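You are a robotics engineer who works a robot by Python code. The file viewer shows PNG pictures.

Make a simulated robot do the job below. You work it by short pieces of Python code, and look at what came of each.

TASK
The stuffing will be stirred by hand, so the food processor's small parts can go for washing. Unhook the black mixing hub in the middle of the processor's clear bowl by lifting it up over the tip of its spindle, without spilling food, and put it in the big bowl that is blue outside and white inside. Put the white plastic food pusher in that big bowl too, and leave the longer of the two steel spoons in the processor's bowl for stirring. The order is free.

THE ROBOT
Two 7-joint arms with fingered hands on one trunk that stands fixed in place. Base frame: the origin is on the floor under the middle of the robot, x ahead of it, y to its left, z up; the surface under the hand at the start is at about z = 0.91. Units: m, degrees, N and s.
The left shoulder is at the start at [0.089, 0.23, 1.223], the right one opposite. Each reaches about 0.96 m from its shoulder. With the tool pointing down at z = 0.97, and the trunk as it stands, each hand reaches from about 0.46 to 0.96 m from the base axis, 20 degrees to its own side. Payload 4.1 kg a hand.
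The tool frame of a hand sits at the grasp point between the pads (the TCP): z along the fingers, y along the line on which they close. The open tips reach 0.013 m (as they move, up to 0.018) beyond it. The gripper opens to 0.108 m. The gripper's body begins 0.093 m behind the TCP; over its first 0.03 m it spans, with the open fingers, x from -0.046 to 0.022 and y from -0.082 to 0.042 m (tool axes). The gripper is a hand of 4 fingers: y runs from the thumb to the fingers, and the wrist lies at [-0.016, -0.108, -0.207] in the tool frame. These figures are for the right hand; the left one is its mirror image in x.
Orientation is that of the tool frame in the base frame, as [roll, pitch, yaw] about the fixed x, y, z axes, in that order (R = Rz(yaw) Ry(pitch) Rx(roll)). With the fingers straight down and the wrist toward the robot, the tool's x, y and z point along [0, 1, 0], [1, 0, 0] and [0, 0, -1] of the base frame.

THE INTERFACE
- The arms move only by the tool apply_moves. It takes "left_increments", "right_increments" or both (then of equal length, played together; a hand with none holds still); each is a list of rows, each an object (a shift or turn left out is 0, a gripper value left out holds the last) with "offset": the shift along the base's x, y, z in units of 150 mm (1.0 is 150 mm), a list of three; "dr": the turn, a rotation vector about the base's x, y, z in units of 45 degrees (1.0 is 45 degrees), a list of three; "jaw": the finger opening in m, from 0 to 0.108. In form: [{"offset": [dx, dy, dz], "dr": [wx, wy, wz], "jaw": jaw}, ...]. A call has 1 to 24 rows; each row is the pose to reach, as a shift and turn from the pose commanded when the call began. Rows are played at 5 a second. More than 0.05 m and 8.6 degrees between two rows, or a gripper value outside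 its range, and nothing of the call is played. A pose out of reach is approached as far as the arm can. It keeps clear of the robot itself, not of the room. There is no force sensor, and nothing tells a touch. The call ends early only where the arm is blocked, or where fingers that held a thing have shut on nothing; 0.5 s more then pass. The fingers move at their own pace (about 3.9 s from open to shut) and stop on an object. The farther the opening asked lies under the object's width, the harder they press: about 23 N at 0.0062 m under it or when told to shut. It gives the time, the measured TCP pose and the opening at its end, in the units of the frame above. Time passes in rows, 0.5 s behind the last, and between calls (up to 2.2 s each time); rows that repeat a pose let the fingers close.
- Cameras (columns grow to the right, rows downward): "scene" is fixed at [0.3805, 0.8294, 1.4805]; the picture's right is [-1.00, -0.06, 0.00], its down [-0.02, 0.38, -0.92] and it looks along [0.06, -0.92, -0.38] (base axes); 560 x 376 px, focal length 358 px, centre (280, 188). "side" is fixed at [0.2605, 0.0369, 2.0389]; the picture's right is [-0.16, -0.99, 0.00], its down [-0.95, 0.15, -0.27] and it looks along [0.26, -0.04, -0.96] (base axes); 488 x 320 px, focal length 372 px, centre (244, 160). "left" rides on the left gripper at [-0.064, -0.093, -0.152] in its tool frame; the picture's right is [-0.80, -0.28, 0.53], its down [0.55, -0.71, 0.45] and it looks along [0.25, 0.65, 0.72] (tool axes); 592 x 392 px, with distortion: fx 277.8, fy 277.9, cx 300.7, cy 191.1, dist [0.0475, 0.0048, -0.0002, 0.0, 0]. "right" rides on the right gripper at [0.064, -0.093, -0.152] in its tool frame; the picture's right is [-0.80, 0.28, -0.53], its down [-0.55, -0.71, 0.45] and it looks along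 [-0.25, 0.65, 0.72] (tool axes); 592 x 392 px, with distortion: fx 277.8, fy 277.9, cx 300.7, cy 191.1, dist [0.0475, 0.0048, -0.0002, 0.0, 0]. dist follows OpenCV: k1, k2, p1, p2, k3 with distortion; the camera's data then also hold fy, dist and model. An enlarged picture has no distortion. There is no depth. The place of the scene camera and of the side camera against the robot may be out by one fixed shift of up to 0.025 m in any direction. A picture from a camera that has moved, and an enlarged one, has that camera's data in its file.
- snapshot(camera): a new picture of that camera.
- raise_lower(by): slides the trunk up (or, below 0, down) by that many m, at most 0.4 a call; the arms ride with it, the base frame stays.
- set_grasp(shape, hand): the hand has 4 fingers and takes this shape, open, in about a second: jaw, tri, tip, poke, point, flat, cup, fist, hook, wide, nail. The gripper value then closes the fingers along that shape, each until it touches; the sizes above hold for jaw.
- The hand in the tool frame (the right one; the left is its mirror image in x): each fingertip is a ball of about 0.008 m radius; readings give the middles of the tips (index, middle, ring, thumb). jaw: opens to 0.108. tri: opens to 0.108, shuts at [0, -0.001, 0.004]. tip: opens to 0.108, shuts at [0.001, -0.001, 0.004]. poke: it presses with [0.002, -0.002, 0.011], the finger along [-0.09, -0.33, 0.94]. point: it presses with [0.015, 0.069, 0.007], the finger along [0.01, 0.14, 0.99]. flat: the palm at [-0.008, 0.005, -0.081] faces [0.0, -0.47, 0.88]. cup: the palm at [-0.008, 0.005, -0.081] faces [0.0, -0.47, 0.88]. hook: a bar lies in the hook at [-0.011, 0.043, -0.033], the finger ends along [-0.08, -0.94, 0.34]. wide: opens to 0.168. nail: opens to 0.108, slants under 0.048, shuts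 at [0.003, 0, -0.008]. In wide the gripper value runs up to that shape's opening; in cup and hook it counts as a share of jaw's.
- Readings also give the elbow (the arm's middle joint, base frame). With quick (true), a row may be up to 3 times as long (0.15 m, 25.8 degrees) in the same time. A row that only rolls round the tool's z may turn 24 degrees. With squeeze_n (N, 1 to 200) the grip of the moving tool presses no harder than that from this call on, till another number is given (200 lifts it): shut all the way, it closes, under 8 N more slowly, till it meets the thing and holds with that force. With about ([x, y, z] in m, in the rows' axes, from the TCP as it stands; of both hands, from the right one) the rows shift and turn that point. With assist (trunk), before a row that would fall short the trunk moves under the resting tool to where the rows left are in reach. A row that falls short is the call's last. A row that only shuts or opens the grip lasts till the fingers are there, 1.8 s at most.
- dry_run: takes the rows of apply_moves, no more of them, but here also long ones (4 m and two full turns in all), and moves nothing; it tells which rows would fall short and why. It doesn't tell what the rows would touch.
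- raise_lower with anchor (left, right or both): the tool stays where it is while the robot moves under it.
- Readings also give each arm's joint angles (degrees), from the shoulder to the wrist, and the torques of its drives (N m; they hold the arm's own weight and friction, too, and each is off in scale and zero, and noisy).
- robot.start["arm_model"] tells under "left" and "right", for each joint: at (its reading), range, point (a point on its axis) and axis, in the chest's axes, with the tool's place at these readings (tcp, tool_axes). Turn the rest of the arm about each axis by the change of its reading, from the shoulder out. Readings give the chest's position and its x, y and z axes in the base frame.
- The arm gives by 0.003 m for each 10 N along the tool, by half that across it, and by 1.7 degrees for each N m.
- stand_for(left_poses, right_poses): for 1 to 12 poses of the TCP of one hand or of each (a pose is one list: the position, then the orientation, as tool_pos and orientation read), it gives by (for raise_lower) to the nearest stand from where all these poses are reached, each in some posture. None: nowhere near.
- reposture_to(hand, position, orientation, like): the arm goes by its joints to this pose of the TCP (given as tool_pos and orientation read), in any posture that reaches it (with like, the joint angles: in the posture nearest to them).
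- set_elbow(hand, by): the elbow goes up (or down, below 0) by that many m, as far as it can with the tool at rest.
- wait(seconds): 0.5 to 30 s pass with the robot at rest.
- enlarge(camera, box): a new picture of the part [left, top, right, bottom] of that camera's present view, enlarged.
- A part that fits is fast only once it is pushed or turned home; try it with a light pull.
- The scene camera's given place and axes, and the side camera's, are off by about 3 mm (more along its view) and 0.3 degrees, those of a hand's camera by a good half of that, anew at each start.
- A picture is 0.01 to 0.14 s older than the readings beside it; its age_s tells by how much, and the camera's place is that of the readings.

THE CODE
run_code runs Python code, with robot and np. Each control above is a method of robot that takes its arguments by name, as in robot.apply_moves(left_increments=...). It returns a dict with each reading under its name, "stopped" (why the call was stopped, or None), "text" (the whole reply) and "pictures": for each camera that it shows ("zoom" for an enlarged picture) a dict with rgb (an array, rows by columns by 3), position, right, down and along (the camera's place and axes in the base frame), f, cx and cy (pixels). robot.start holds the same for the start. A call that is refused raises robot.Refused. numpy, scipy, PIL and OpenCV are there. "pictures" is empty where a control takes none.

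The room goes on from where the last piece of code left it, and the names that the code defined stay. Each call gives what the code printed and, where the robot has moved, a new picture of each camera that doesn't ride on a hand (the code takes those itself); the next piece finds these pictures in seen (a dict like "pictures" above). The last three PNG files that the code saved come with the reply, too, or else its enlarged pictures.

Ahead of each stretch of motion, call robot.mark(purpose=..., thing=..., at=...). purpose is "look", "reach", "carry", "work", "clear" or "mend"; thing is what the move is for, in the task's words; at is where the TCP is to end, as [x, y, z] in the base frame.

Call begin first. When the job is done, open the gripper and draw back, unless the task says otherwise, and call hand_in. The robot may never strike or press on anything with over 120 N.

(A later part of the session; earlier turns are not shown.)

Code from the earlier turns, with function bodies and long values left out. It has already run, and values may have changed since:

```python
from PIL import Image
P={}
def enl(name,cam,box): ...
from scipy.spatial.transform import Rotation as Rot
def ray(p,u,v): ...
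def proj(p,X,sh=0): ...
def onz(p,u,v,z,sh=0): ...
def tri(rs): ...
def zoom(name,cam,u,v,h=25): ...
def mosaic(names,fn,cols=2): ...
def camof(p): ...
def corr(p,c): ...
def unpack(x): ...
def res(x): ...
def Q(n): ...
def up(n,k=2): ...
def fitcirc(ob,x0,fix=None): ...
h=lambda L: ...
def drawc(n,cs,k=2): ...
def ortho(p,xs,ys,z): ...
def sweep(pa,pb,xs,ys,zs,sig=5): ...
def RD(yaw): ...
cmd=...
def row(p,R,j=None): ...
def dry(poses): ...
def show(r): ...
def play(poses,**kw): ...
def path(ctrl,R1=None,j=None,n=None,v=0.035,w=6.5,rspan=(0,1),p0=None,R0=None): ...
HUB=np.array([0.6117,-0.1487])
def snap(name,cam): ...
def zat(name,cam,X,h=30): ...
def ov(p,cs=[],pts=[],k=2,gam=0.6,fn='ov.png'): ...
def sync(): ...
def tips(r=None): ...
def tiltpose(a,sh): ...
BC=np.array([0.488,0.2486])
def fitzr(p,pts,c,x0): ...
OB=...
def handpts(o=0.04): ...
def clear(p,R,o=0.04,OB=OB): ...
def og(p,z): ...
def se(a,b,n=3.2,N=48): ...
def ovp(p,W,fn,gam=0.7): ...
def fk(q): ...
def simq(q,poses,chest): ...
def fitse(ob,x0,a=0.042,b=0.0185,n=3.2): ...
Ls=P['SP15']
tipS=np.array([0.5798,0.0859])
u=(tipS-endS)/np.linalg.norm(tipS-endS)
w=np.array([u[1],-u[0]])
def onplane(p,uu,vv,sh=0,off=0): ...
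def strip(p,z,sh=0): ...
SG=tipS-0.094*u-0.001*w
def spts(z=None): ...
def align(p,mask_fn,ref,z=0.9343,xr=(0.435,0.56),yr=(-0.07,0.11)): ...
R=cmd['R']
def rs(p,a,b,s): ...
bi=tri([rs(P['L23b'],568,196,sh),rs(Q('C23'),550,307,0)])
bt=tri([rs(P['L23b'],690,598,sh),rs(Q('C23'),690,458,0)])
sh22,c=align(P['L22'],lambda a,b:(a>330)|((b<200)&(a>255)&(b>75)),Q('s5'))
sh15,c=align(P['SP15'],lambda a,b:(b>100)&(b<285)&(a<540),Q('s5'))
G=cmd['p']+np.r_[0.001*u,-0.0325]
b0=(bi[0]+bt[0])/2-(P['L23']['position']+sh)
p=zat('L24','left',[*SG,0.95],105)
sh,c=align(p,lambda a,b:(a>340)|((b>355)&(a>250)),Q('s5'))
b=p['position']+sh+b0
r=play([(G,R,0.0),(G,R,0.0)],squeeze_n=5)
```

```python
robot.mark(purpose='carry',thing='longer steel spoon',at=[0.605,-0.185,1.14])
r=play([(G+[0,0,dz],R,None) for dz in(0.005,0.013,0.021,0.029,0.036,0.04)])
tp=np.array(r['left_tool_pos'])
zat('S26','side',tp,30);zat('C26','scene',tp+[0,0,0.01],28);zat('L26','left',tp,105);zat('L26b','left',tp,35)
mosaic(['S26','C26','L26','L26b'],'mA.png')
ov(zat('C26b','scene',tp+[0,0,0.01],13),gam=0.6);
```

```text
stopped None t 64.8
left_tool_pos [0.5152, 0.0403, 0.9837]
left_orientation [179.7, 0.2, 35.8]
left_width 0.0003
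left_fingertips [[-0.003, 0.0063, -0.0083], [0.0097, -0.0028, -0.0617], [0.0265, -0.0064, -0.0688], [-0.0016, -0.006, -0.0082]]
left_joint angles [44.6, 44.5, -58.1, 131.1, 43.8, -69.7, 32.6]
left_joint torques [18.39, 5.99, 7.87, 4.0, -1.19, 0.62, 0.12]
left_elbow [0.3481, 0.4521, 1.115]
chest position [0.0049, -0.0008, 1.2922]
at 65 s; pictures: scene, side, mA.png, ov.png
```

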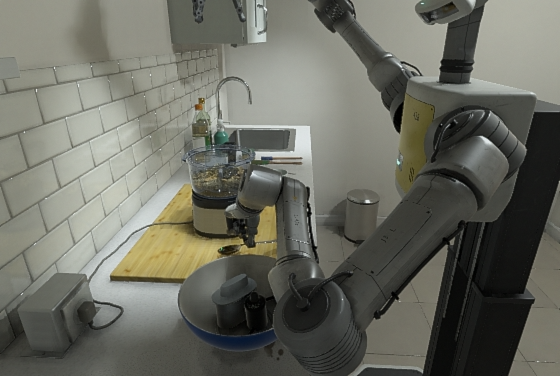

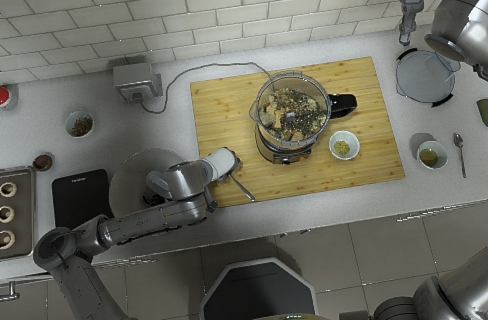

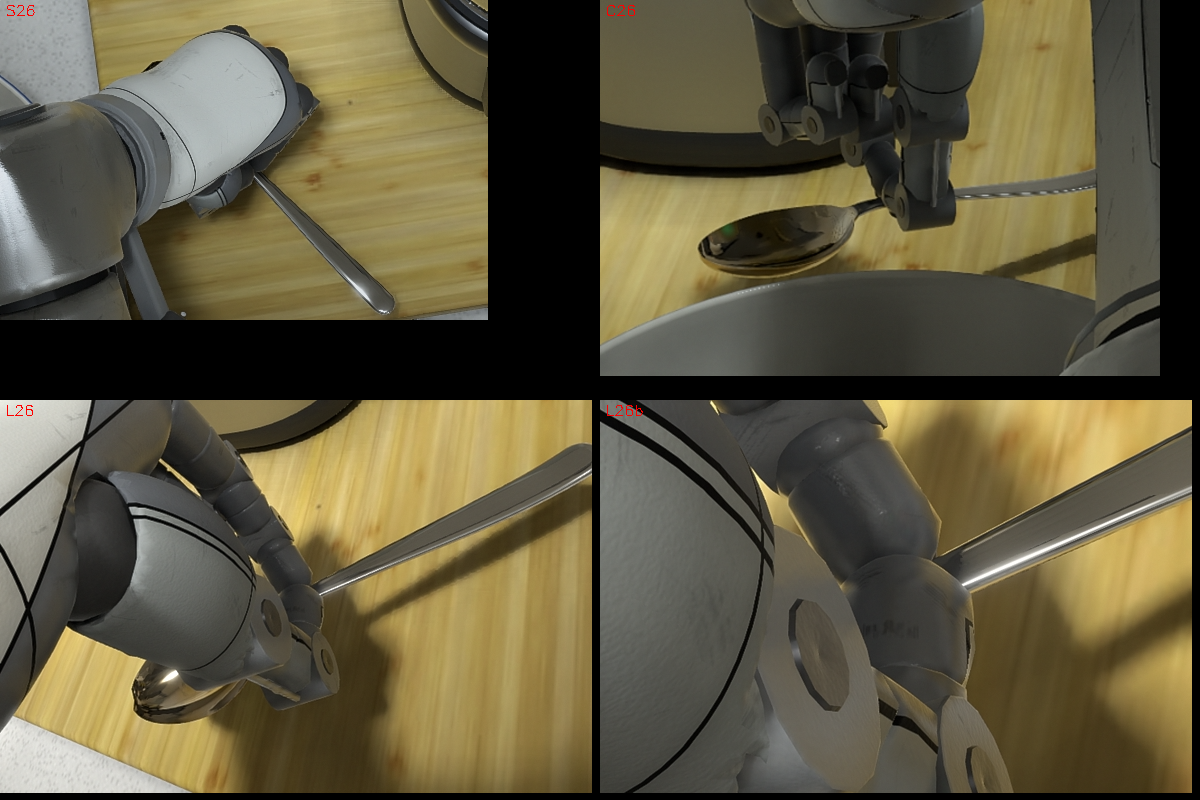

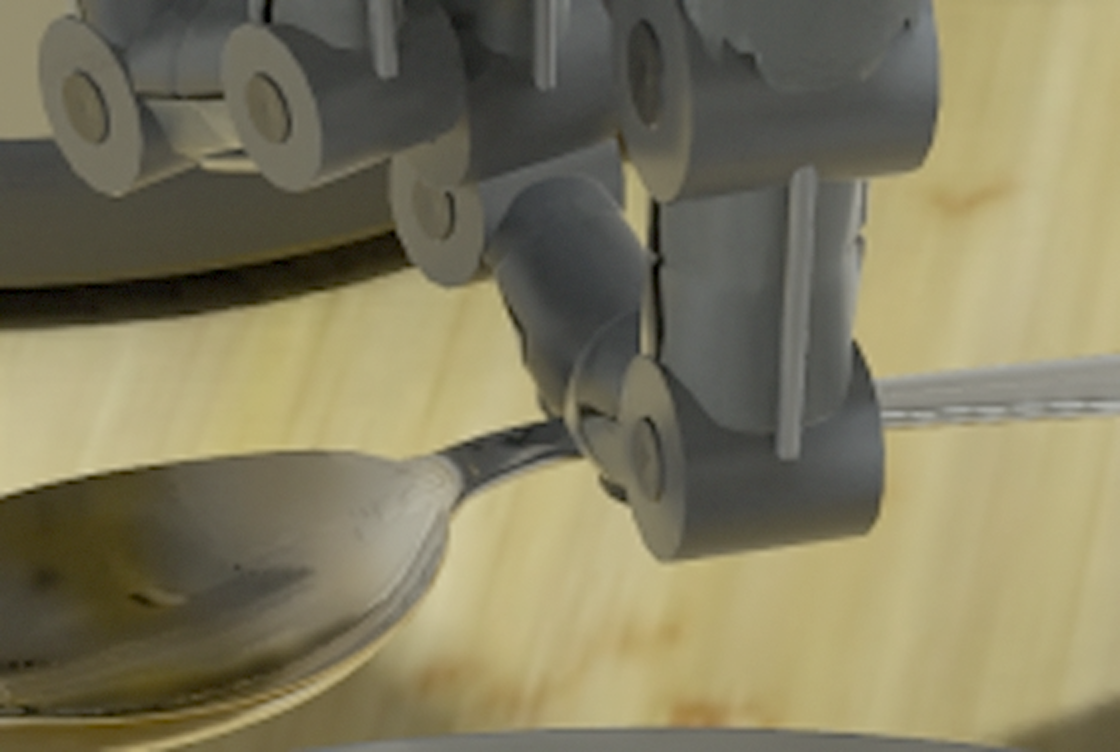

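```python
shc=np.array([-0.001,-0.0015,0.004])
Rm=Rot.from_euler('xyz',r['left_orientation'],degrees=True);tp=np.array(r['left_tool_pos'])+shc
def rs1(p,a,b,s): o,d=ray(p,a,b);return o+s,d
A_,e1=tri([rs1(Q('C26'),99,248,0),rs1(P['L26'],134,290,shc)]);B_,e2=tri([rs1(Q('S26'),391,314,0),rs1(P['L26'],594,52,shc)])
print(A_,e1,B_,e2,np.linalg.norm(A_-B_))
At=Rm.inv().apply(A_-tp);Bt=Rm.inv().apply(B_-tp);print(At,Bt)
# spoon outline in the tool frame
ss=np.array([0,0.01,0.02,0.03,0.045,0.06,0.07,0.08,0.1,0.12,0.14,0.155,0.17,0.189])
zc=np.interp(ss,[0,0.06,0.07,0.08,0.1,0.14,0.169,0.189],[0.945,0.9496,0.9503,0.9499,0.9469,0.9398,0.9367,0.937]);zc-=np.interp(ss,[0,0.189],[zc[0],zc[-1]])
hw=np.interp(ss,[0,0.01,0.03,0.045,0.06,0.08,0.189],[0.005,0.013,0.0195,0.017,0.004,0.003,0.006])
CL=At+np.outer(ss/0.189,Bt-At)-np.outer(zc,[0,0,1])
SPm=np.vstack([CL+np.outer(hw,[0,1,0]),CL-np.outer(hw,[0,1,0]),CL[3]+[0,0,0.011]])
def place(yaw,tilt,roll,tipu,s,tipz):
    Rz=RD(yaw);uu=Rz.apply([1,0,0]);ww=Rz.apply([0,1,0])
    Rr=Rz*Rot.from_euler('y',-tilt,degrees=True)*Rot.from_euler('x',-roll,degrees=True)
    tipw=np.r_[HUB,tipz]+tipu*uu+s*ww;p=tipw-Rr.apply(At)
    W=p+Rr.apply(CL);rr=np.linalg.norm(W[:,:2]-HUB,axis=1)
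    zr=np.interp(0.092,rr[7:],W[7:,2]);sr=np.interp(0.092,rr[7:],ss[7:])
    Wm=p+Rr.apply(SPm);dsp=np.linalg.norm(np.maximum(0,np.c_[np.abs(Wm[:,0]-HUB[0])-0.005,np.abs(Wm[:,1]-HUB[1])-0.0115,Wm[:,2]-1.123]),axis=1).min()
    print((yaw,tilt,roll,tipu,s,tipz),'tcp',p,'z at rim',round(zr,4),'s',round(sr,3),'hand clear',round(clear(p+Rr.apply([0,0,-0.008]),Rr,0.025),3),'spindle',round(dsp,4),'belly',Wm[-1])
    return p,Rr
for a in[(36,30,0,0.05,0.028,1.098),(36,33,5,0.045,0.030,1.098),(36,36,8,0.035,0.034,1.096),(50,34,8,0.035,0.032,1.096)]: place(*a)
```

```text
[0.577  0.0817 0.9913] [np.float64(0.00021303223292294972), np.float64(0.000213032232922974)] [ 0.4248 -0.0248  0.9676] [np.float64(0.0013024416176117717), np.float64(0.00130244161761186)] 0.1872720574051706
[ 0.076   0.002  -0.0038] [-0.1097 -0.0008  0.0204]
(36, 30, 0, 0.05, 0.028, 1.098) tcp [ 0.6127 -0.1802  1.1327] z at rim 1.1555 s 0.151 hand clear 0.017 spindle 0.0104 belly [ 0.6431 -0.1599  1.103 ]
(36, 33, 5, 0.045, 0.03, 1.098) tcp [ 0.6115 -0.1839  1.1361] z at rim 1.1613 s 0.148 hand clear 0.02 spindle 0.0079 belly [ 0.6411 -0.1651  1.1046]
(36, 36, 8, 0.035, 0.034, 1.096) tcp [ 0.6075 -0.192   1.1374] z at rim 1.1624 s 0.139 hand clear 0.02 spindle 0.0043 belly [ 0.636  -0.1744  1.1042]
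(50, 34, 8, 0.035, 0.032, 1.096) tcp [ 0.6157 -0.1915  1.1351] z at rim 1.1576 s 0.137 hand clear 0.022 spindle 0.0041 belly [ 0.6398 -0.1667  1.1032]
at 65 s; pictures: none, as the robot has not moved
```

```python
pF,RF=place(36,38,5,0.045,0.030,1.096)
sync();p0=cmd['p']
pre=pF+[0,0,0.035]-np.array([0,0,0.002])
rows=path([[p0[0]+0.01,p0[1],1.255],[pre[0],pre[1]+0.01,1.27],pre],RF,n=24,rspan=(0.5,0.97))
for q in rows:
    W=q[0]+q[1].apply(SPm);print(q[0],round(clear(q[0],q[1],0.01),3),round(np.linalg.norm(W[:,None]-OB[None],axis=2).min(),3))
for q,e in simq(r['left_joint angles'],rows,np.array(r['chest position']))[::3]: print(q.round(0),e)
d=dry(rows)
```

```text
(36, 38, 5, 0.045, 0.03, 1.096) tcp [ 0.6143 -0.1818  1.1397] z at rim 1.1736 s 0.155 hand clear 0.018 spindle 0.0096 belly [ 0.6417 -0.1647  1.1053]
[0.5153 0.0403 0.9873] 0.067 0.105
[0.5157 0.0402 0.9956] 0.068 0.105
[0.5162 0.0401 1.0083] 0.069 0.105
[0.517  0.0396 1.0256] 0.07 0.104
[0.5182 0.0386 1.0475] 0.071 0.105
[0.52   0.0368 1.0738] 0.065 0.106
[0.5222 0.0339 1.101 ] 0.06 0.105
[0.5249 0.0299 1.128 ] 0.053 0.09
[0.5282 0.0243 1.1546] 0.053 0.077
[0.5323 0.0168 1.1807] 0.06 0.07
[0.5374 0.0067 1.2056] 0.063 0.071
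[ 0.544  -0.007   1.2284] 0.067 0.076
[ 0.5522 -0.0251  1.2471] 0.073 0.081
[ 0.5621 -0.0477  1.2591] 0.08 0.08
[ 0.5726 -0.0726  1.2629] 0.085 0.079
[ 0.5832 -0.0979  1.2621] 0.087 0.076
[ 0.5933 -0.1228  1.2569] 0.092 0.067
[ 0.6024 -0.1458  1.2453] 0.097 0.057
[ 0.6089 -0.1631  1.2279] 0.082 0.046
[ 0.6123 -0.173   1.2098] 0.063 0.038
[ 0.6137 -0.1781  1.1942] 0.051 0.036
[ 0.6142 -0.1805  1.1826] 0.041 0.034
[ 0.6143 -0.1815  1.1754] 0.037 0.034
[ 0.6143 -0.1818  1.1727] 0.035 0.034
[ 45.  44. -58. 131.  44. -70.  33.] [0.3493 0.4504 1.1183]
[ 49.  45. -56. 133.  49. -73.  34.] [0.3638 0.4504 1.1411]
[ 57.  46. -51. 134.  60. -78.  37.] [0.3921 0.4433 1.1901]
[ 67.  45. -46. 131.  70. -82.  39.] [0.4214 0.4207 1.2453]
[ 76.  40. -43. 121.  78. -83.  39.] [0.4472 0.3776 1.2853]
[ 78.  31. -41. 105.  82. -78.  38.] [0.4654 0.3182 1.2778]
[ 75.  22. -41.  93.  83. -70.  35.] [0.4683 0.2678 1.2402]
[ 70.  19. -41.  89.  84. -66.  32.] [0.4597 0.2579 1.2006]
every row is in reach
left fingertips at the last pose, as now bent (base frame): [[0.62, -0.184, 1.18], [0.645, -0.148, 1.213], [0.658, -0.134, 1.208], [0.613, -0.174, 1.179]]
at 65 s; pictures: scene, side
```

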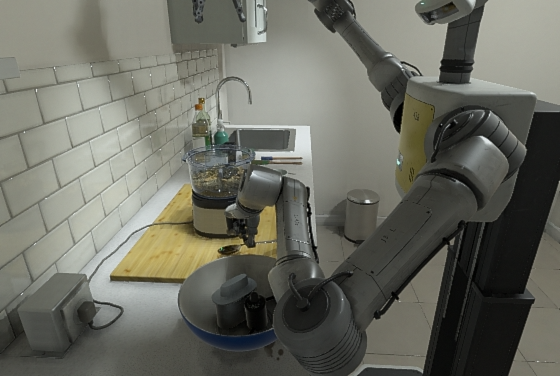

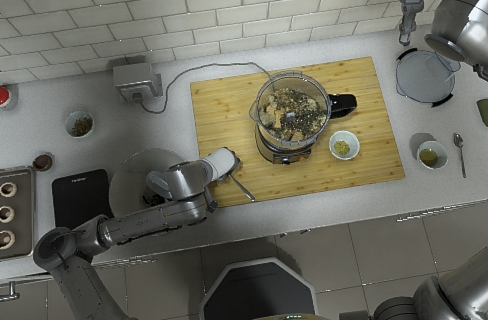

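```python
rows=path([[p0[0]+0.01,p0[1],1.235],[pre[0],pre[1]+0.01,1.245],pre],RF,n=23,rspan=(0.5,0.97))
print(min(np.linalg.norm((q[0]+q[1].apply(SPm))[:,None]-OB[None],axis=2).min() for q in rows),min(clear(q[0],q[1],0.01) for q in rows))
robot.mark(purpose='carry',thing='longer steel spoon',at=pF.tolist())
r=play(rows)
tp=np.array(r['left_tool_pos']);Rm=Rot.from_euler('xyz',r['left_orientation'],degrees=True)
W=tp+Rm.apply(SPm)
ovp(zat('L27','left',tp+[0,0,-0.01],130),W,'ov.png')
zat('C27','scene',[*HUB,1.16],36);ovp(Q('C27'),W,'ov2.png')
zat('S27','side',[0.6,-0.18,1.16],34);ovp(Q('S27'),W,'ov3.png')
```

```text
0.03396317813491708 0.03541899846842908
stopped None t 70.2
left_tool_pos [0.6154, -0.1808, 1.1724]
left_orientation [174.5, 38.3, 35.9]
left_width 0.0003
left_fingertips [[-0.003, 0.0063, -0.0083], [0.0097, -0.0028, -0.0617], [0.0266, -0.0052, -0.0695], [-0.0026, -0.0061, -0.0086]]
left_joint angles [68.7, 19.1, -41.5, 90.3, 83.1, -65.1, 32.5]
left_joint torques [25.07, 5.08, 8.41, 3.98, -0.56, 1.06, 0.08]
left_elbow [0.4559, 0.2596, 1.1905]
chest position [0.0066, -0.0022, 1.2932]
at 70 s; pictures: scene, side, ov.png, ov2.png, ov3.png
```

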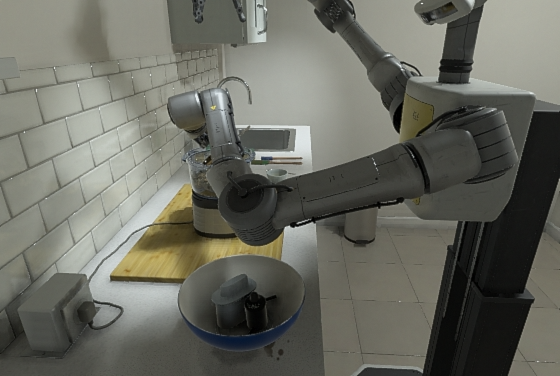

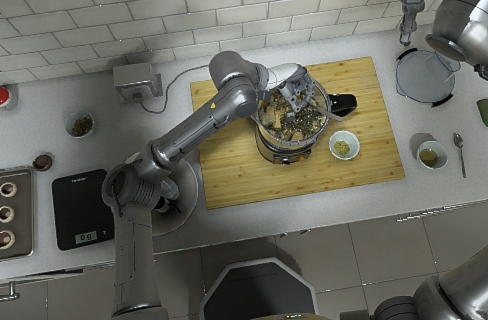

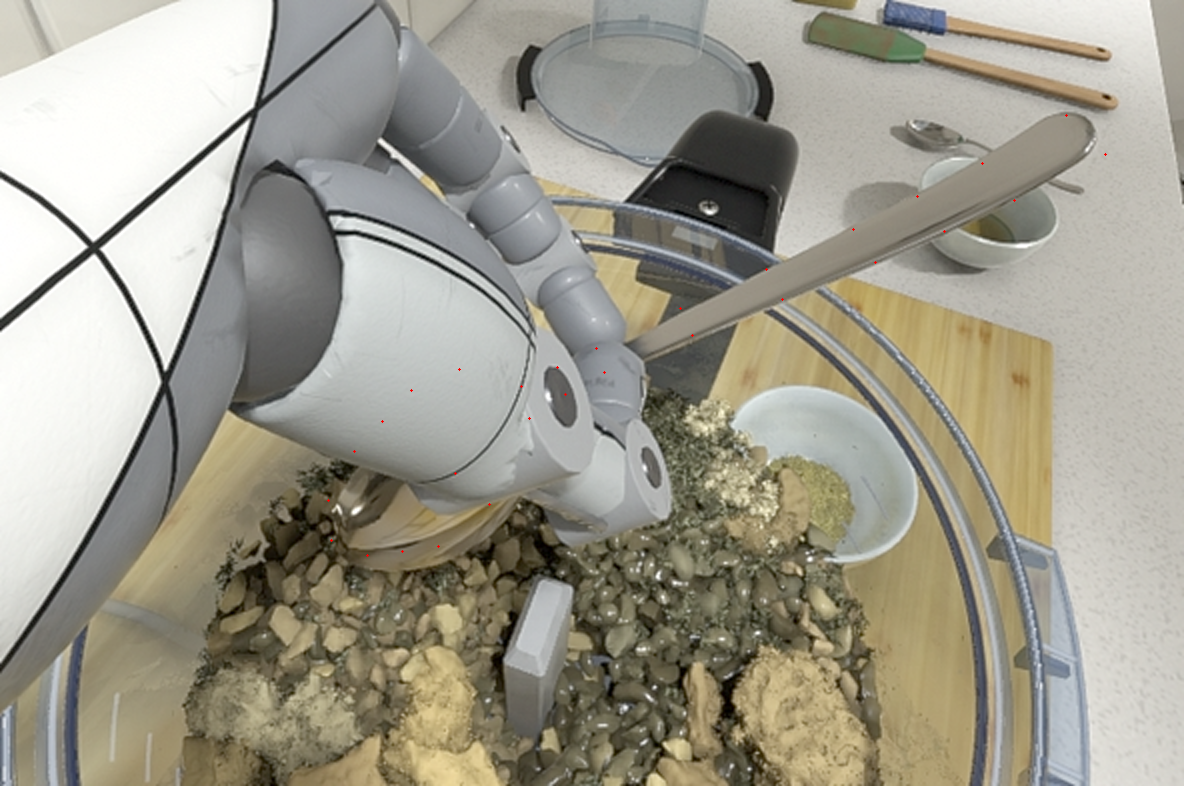

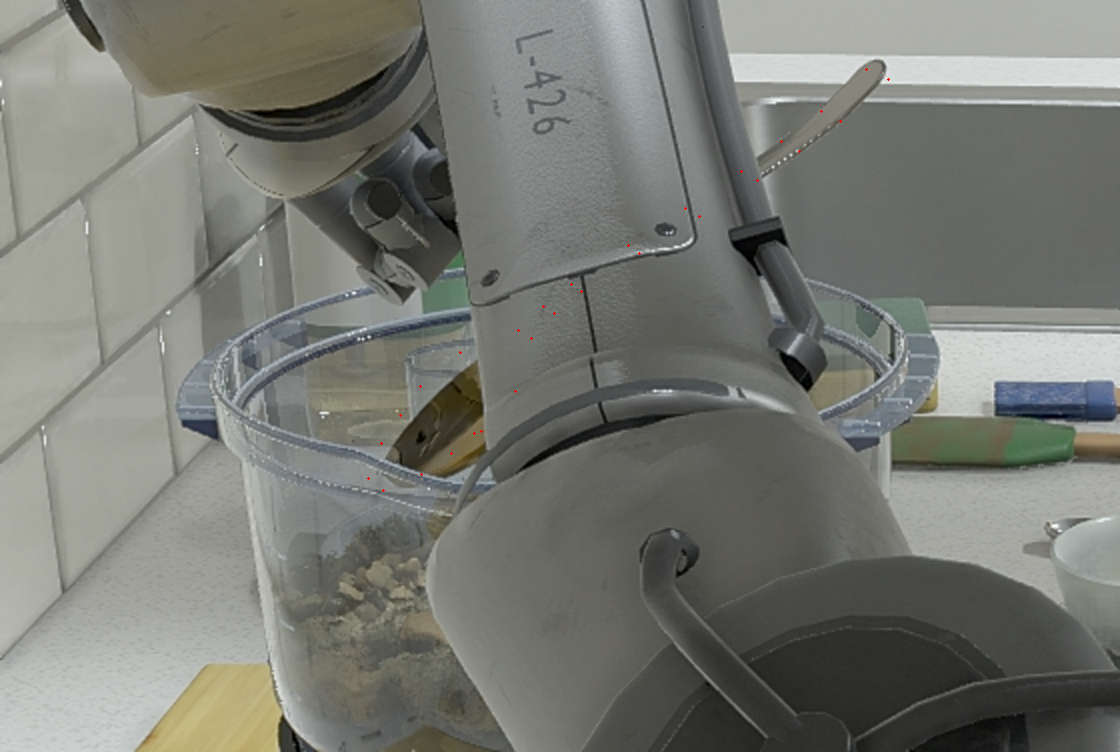

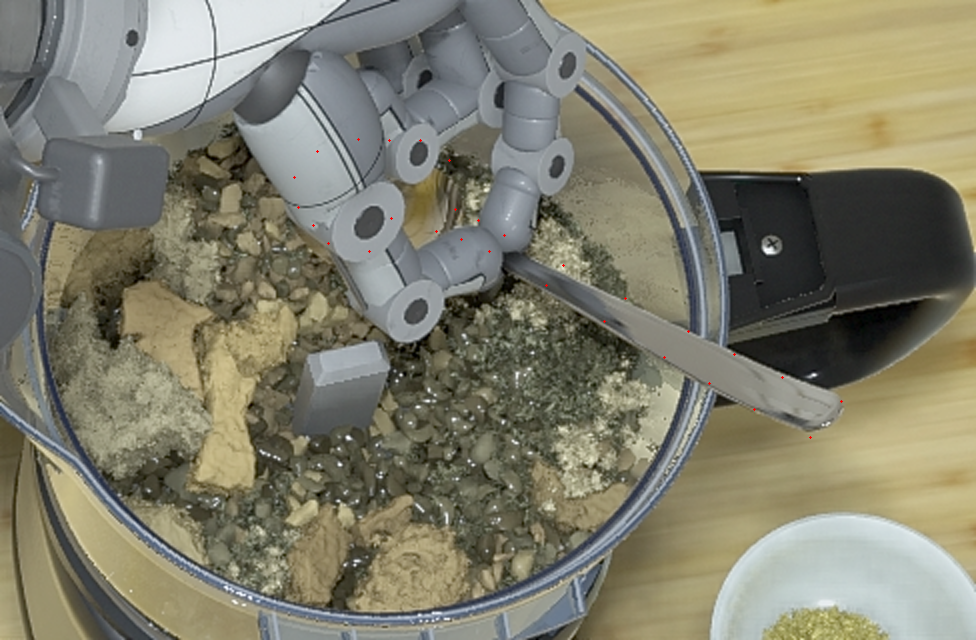

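```python
print('end',tri([rs(Q('C27'),882,62,0),rs(Q('S27'),838,420,0)]),tp+Rm.apply(Bt))
print('thumb joint',tri([rs(P['L27'],652,467,0),rs(Q('S27'),417,311,0)]))
sync()
pF2,RF2=place(36,37,5,0.045,0.031,1.094)
r=play(path([pF2+[0,0,-0.0005]],RF2,n=7))
tp=np.array(r['left_tool_pos']);Rm=Rot.from_euler('xyz',r['left_orientation'],degrees=True)
W=tp+Rm.apply(SPm)
ovp(zat('L28','left',tp+[0,0,-0.01],130),W,'ov.png')
zat('C28','scene',[*HUB,1.15],36);ovp(Q('C28'),W,'ov2.png')
zat('S28','side',[0.6,-0.18,1.16],34);ovp(Q('S28'),W,'ov3.png')
```

```text
end (array([ 0.5347, -0.2414,  1.2275]), [np.float64(0.00023853292403978906), np.float64(0.00023853292403993838)]) [ 0.5361 -0.2396  1.2243]
thumb joint (array([ 0.5951, -0.1547,  1.1877]), [np.float64(0.0003232980877190092), np.float64(0.00032329808771899994)])
(36, 37, 5, 0.045, 0.031, 1.094) tcp [ 0.6143 -0.1831  1.1366] z at rim 1.1685 s 0.153 hand clear 0.017 spindle 0.0098 belly [ 0.6421 -0.1656  1.1027]
stopped None t 72.0
left_tool_pos [0.6144, -0.1822, 1.1362]
left_orientation [174.6, 37.2, 35.7]
left_width 0.0003
left_fingertips [[-0.003, 0.0067, -0.0075], [0.0097, -0.0028, -0.0617], [0.0266, -0.0052, -0.0695], [-0.0026, -0.0061, -0.0086]]
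left_joint angles [66.1, 18.3, -43.5, 90.2, 80.6, -63.3, 30.7]
left_joint torques [25.21, 3.43, 8.04, 4.32, -0.61, 1.0, 0.1]
left_elbow [0.4497, 0.2579, 1.1718]
chest position [0.0065, -0.0022, 1.2932]
at 74 s; pictures: scene, side, ov.png, ov2.png, ov3.png
```

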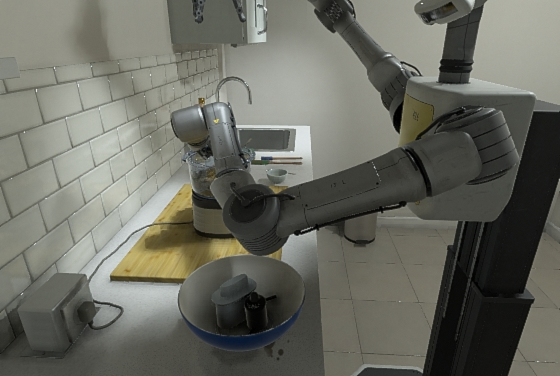

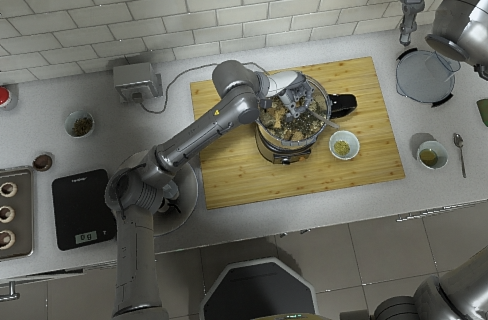

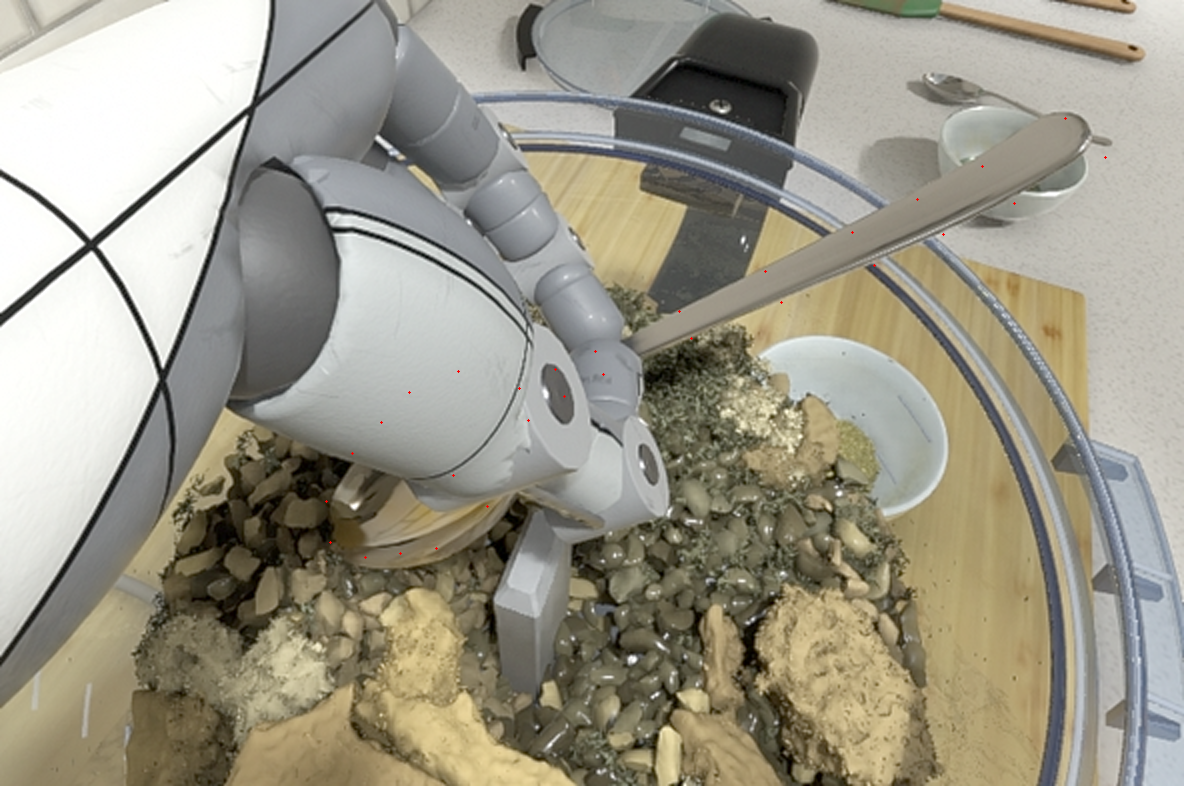

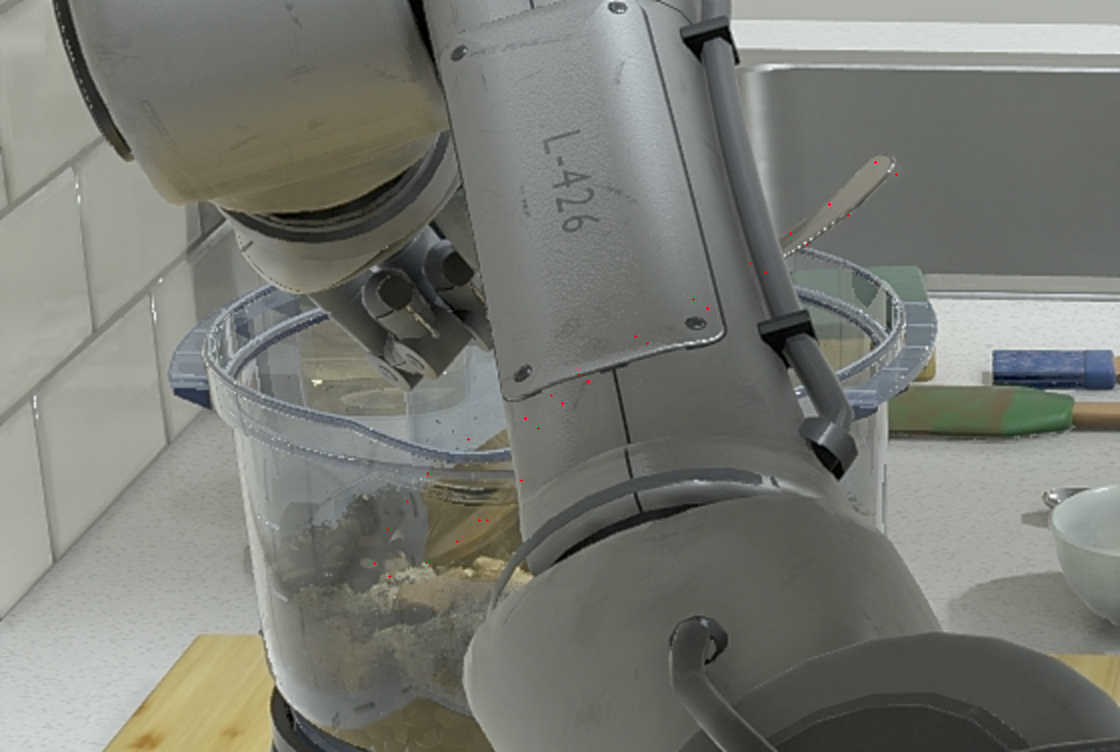

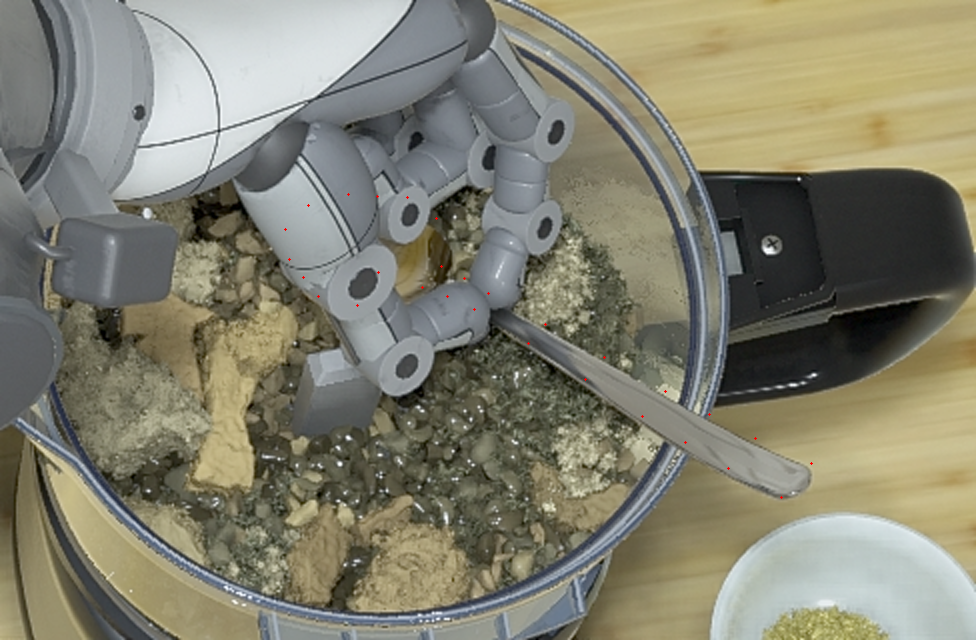

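```python
robot.mark(purpose='clear',thing='longer steel spoon',at=[0.57,0.06,1.30])
q=cmd['p']+[0,0,-0.001];R=cmd['R']
r=play([(q,R,0.02),(q,R,0.02),(q,R,0.02)])
tp=np.array(r['left_tool_pos'])
ov(zat('L29','left',tp+[0,0,-0.01],130),gam=0.8)
zat('S29','side',[0.6,-0.18,1.16],34);ov(Q('S29'),fn='ov3.png',gam=0.8);
```

```text
stopped None t 75.7
left_tool_pos [0.6131, -0.1841, 1.1348]
left_orientation [174.7, 37.2, 35.9]
left_width 0.0198
left_fingertips [[-0.0022, 0.0178, -0.007], [0.0095, -0.0035, -0.0507], [0.0272, -0.0065, -0.0598], [-0.0018, -0.0184, -0.0091]]
left_joint angles [66.0, 18.3, -43.6, 90.2, 80.6, -63.2, 30.7]
left_joint torques [24.93, 4.32, 8.09, 4.05, -0.53, 0.95, 0.03]
left_elbow [0.4486, 0.2616, 1.1723]
chest position [0.0065, -0.0022, 1.2932]
at 76 s; pictures: scene, side, ov.png, ov3.png
```

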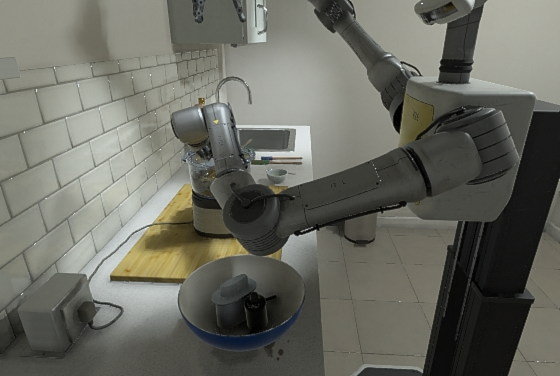

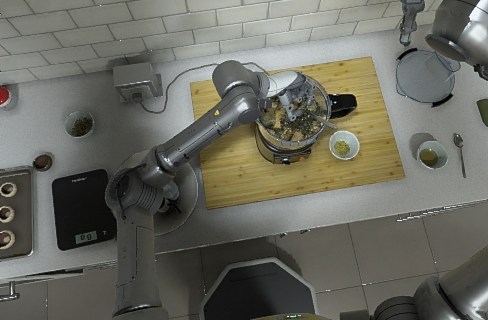

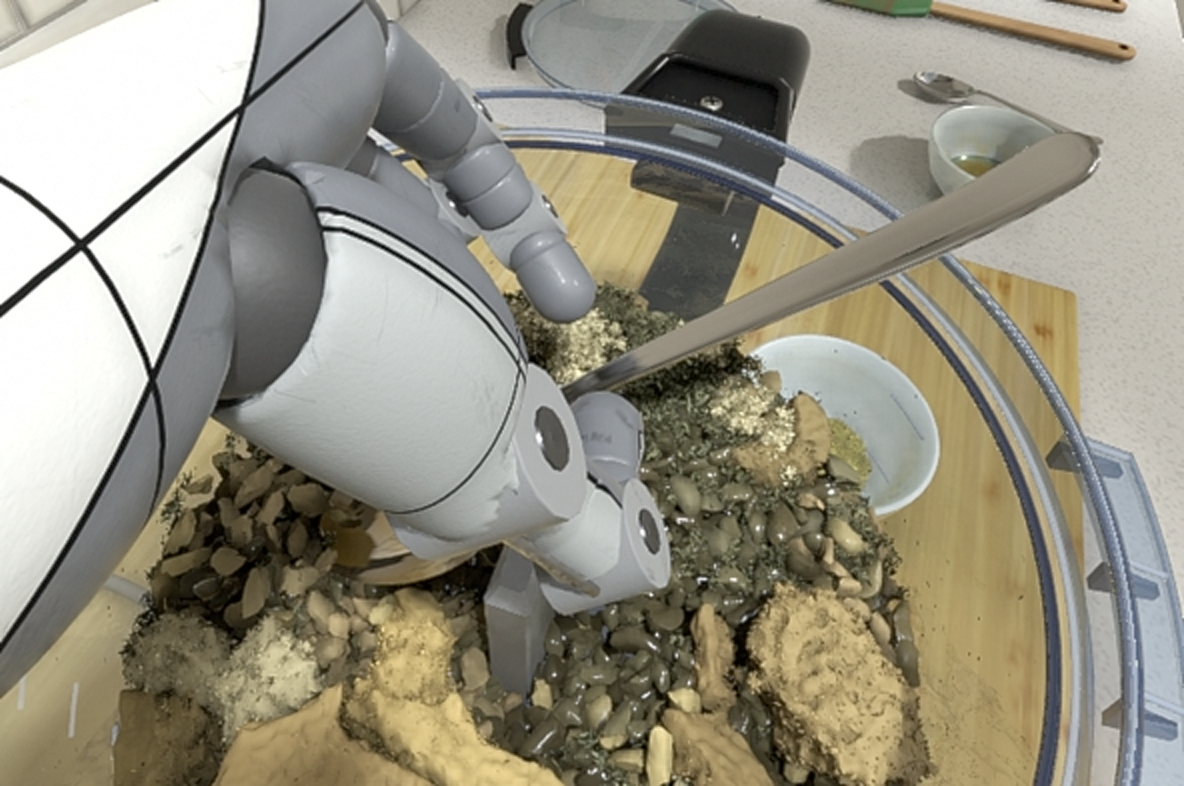

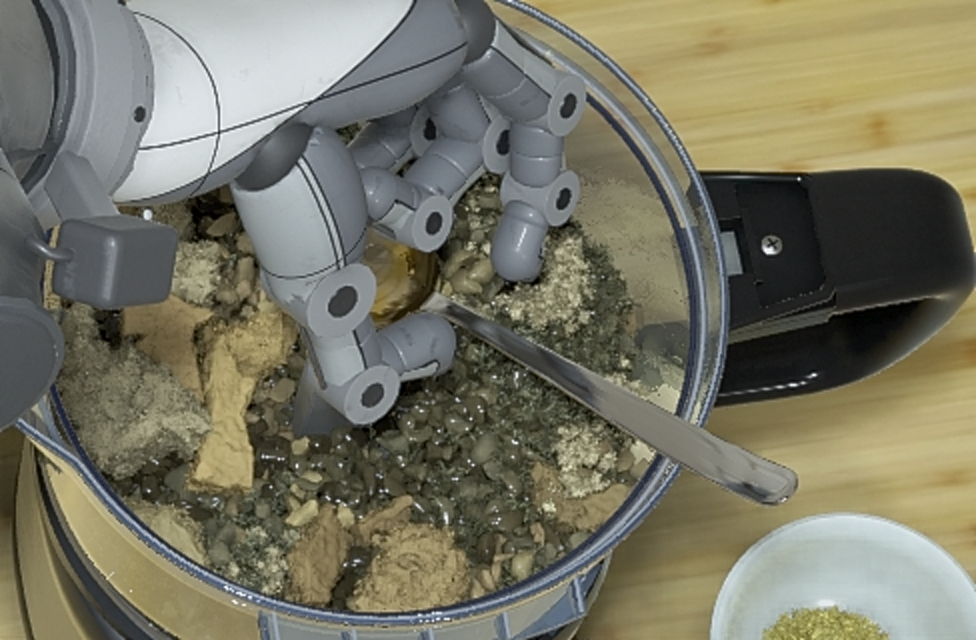

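```python
p0=cmd['p']
rows=path([p0+np.r_[0.012*u,0.16],[0.57,0.06,1.30]],RD(40)*Rot.from_euler('y',-12,degrees=True),n=14,rspan=(0.2,1))
rows=[(p,Rr,0.108 if p[2]>1.215 else None) for p,Rr,_ in rows]
print([round(clear(q[0],q[1],0.025),3) for q in rows])
d=dry(rows)
if 'every row is in reach' in d['text']:
    r=play(rows)
    zat('S30','side',[0.6,-0.18,1.16],34);zat('C30','scene',[*HUB,1.14],36);zat('R30','right',[*HUB,1.13],65);zat('C30b','scene',[*BC,0.98],55)
    mosaic(['S30','C30','R30','C30b'],'mA.png')
    zoom('S30w','side',300,130,85);up('S30w')
    snap('L30','left');up('L30')
```

```text
[np.float64(0.017), np.float64(0.024), np.float64(0.04), np.float64(0.063), np.float64(0.085), np.float64(0.088), np.float64(0.094), np.float64(0.102), np.float64(0.108), np.float64(0.115), np.float64(0.126), np.float64(0.137), np.float64(0.144), np.float64(0.147)]
every row is in reach
left fingertips at the last pose, as now bent (base frame): [[0.58, 0.046, 1.306], [0.581, 0.075, 1.347], [0.594, 0.09, 1.352], [0.558, 0.074, 1.308]]
stopped None t 80.0
left_tool_pos [0.5681, 0.0615, 1.3002]
left_orientation [179.5, 12.2, 40.2]
left_width 0.1045
left_fingertips [[-0.0009, 0.0605, 0.0022], [0.0095, -0.0035, -0.0507], [0.0272, -0.0065, -0.0598], [0.0072, -0.0606, 0.0018]]
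left_joint angles [74.0, 49.7, -31.3, 116.8, 92.3, -85.8, 35.2]
left_joint torques [22.03, 7.13, 7.94, -0.37, -0.95, 0.8, 0.07]
left_elbow [0.417, 0.4346, 1.301]
chest position [0.0056, -0.0009, 1.2935]
at 80 s; pictures: scene, side, mA.png, S30w_up.png, L30_up.png
```

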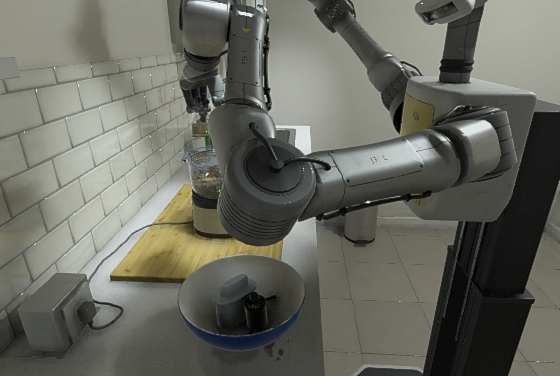

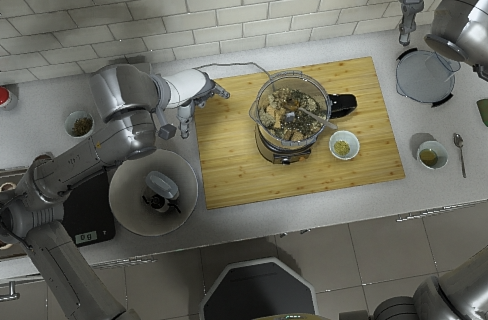

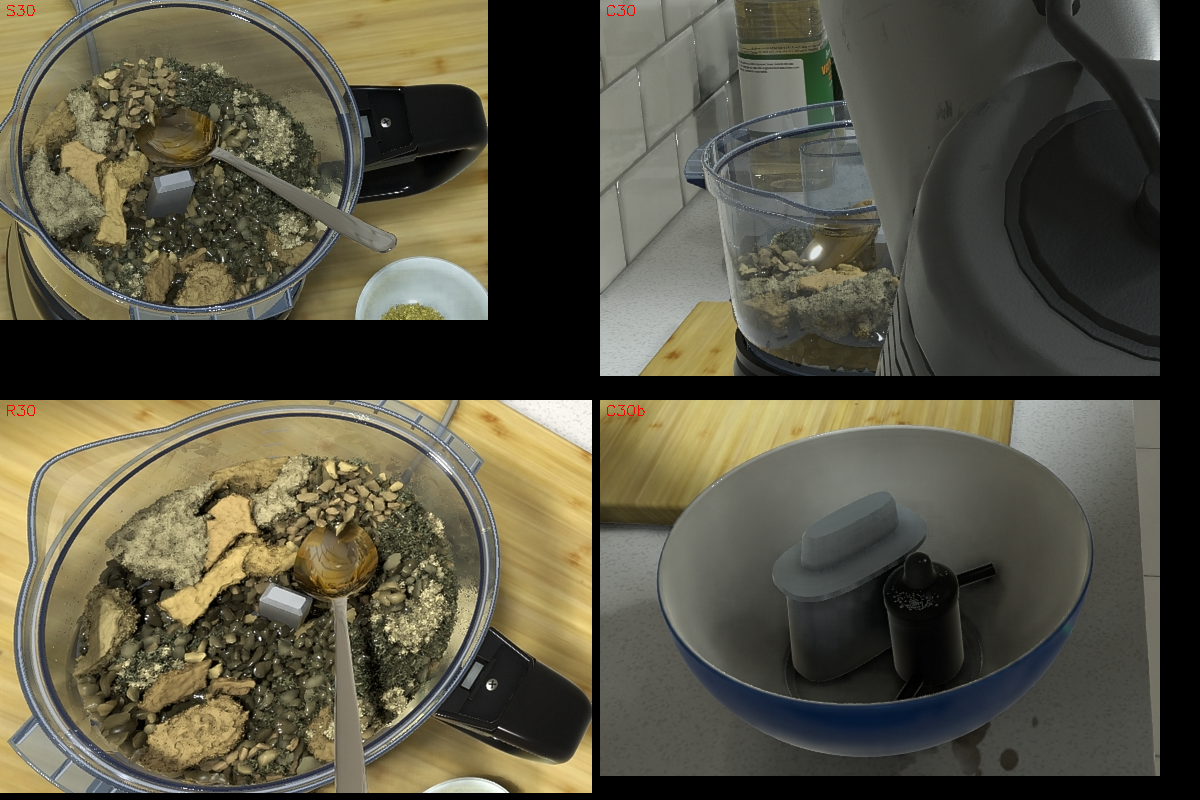

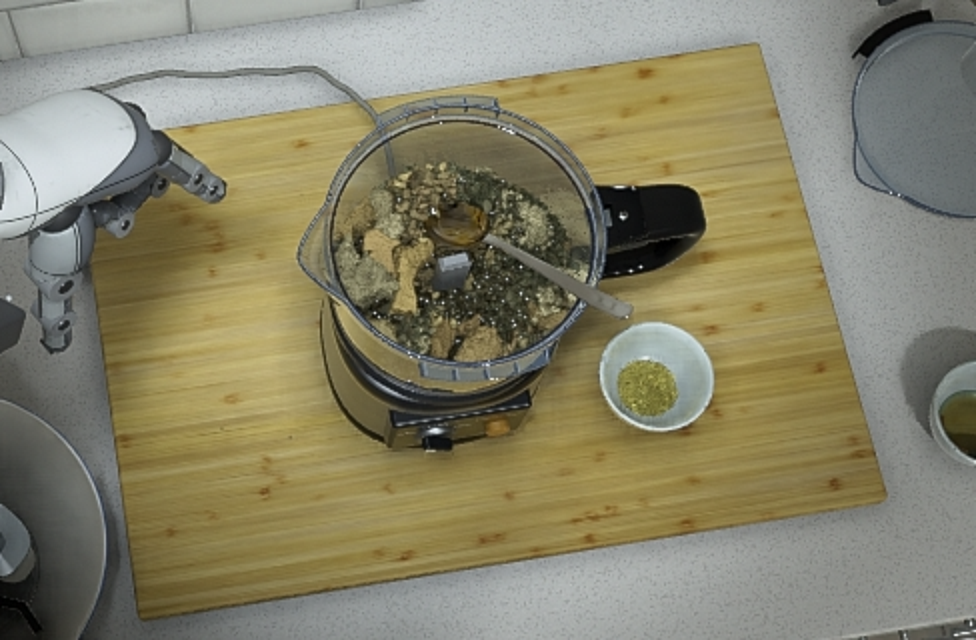

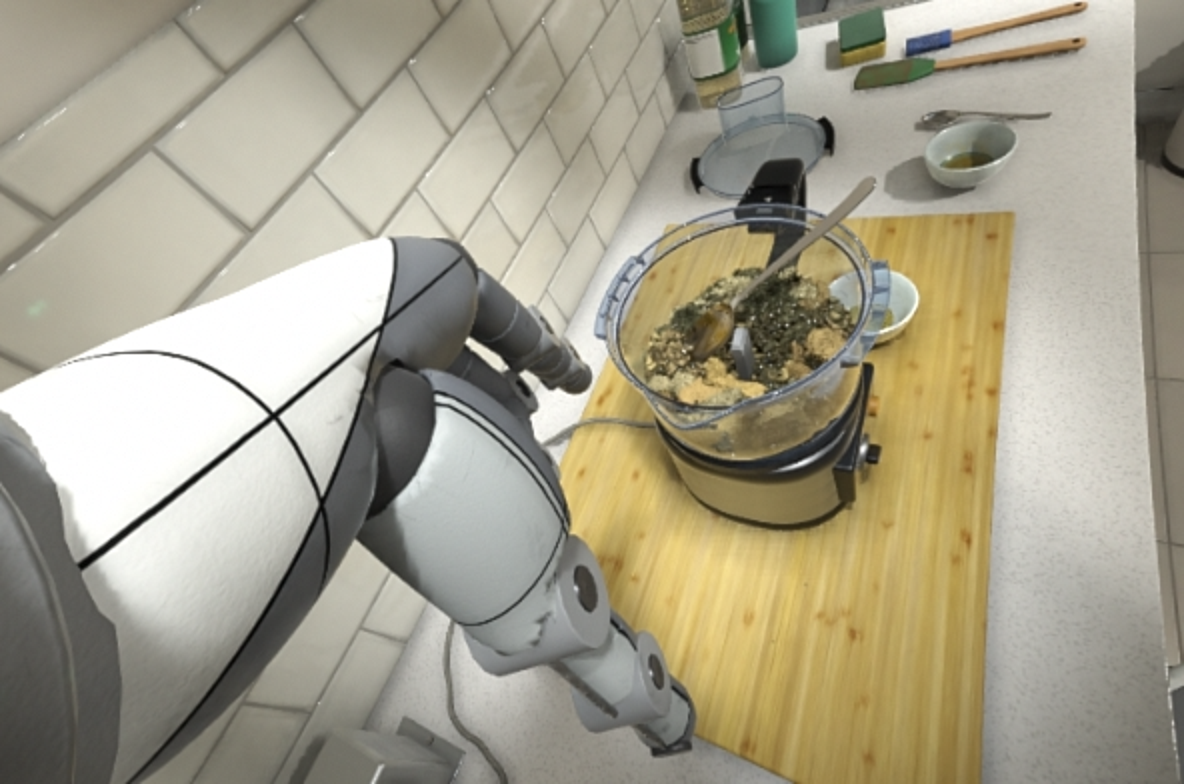

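Request:
hand_in()

```text
Handed in.
```

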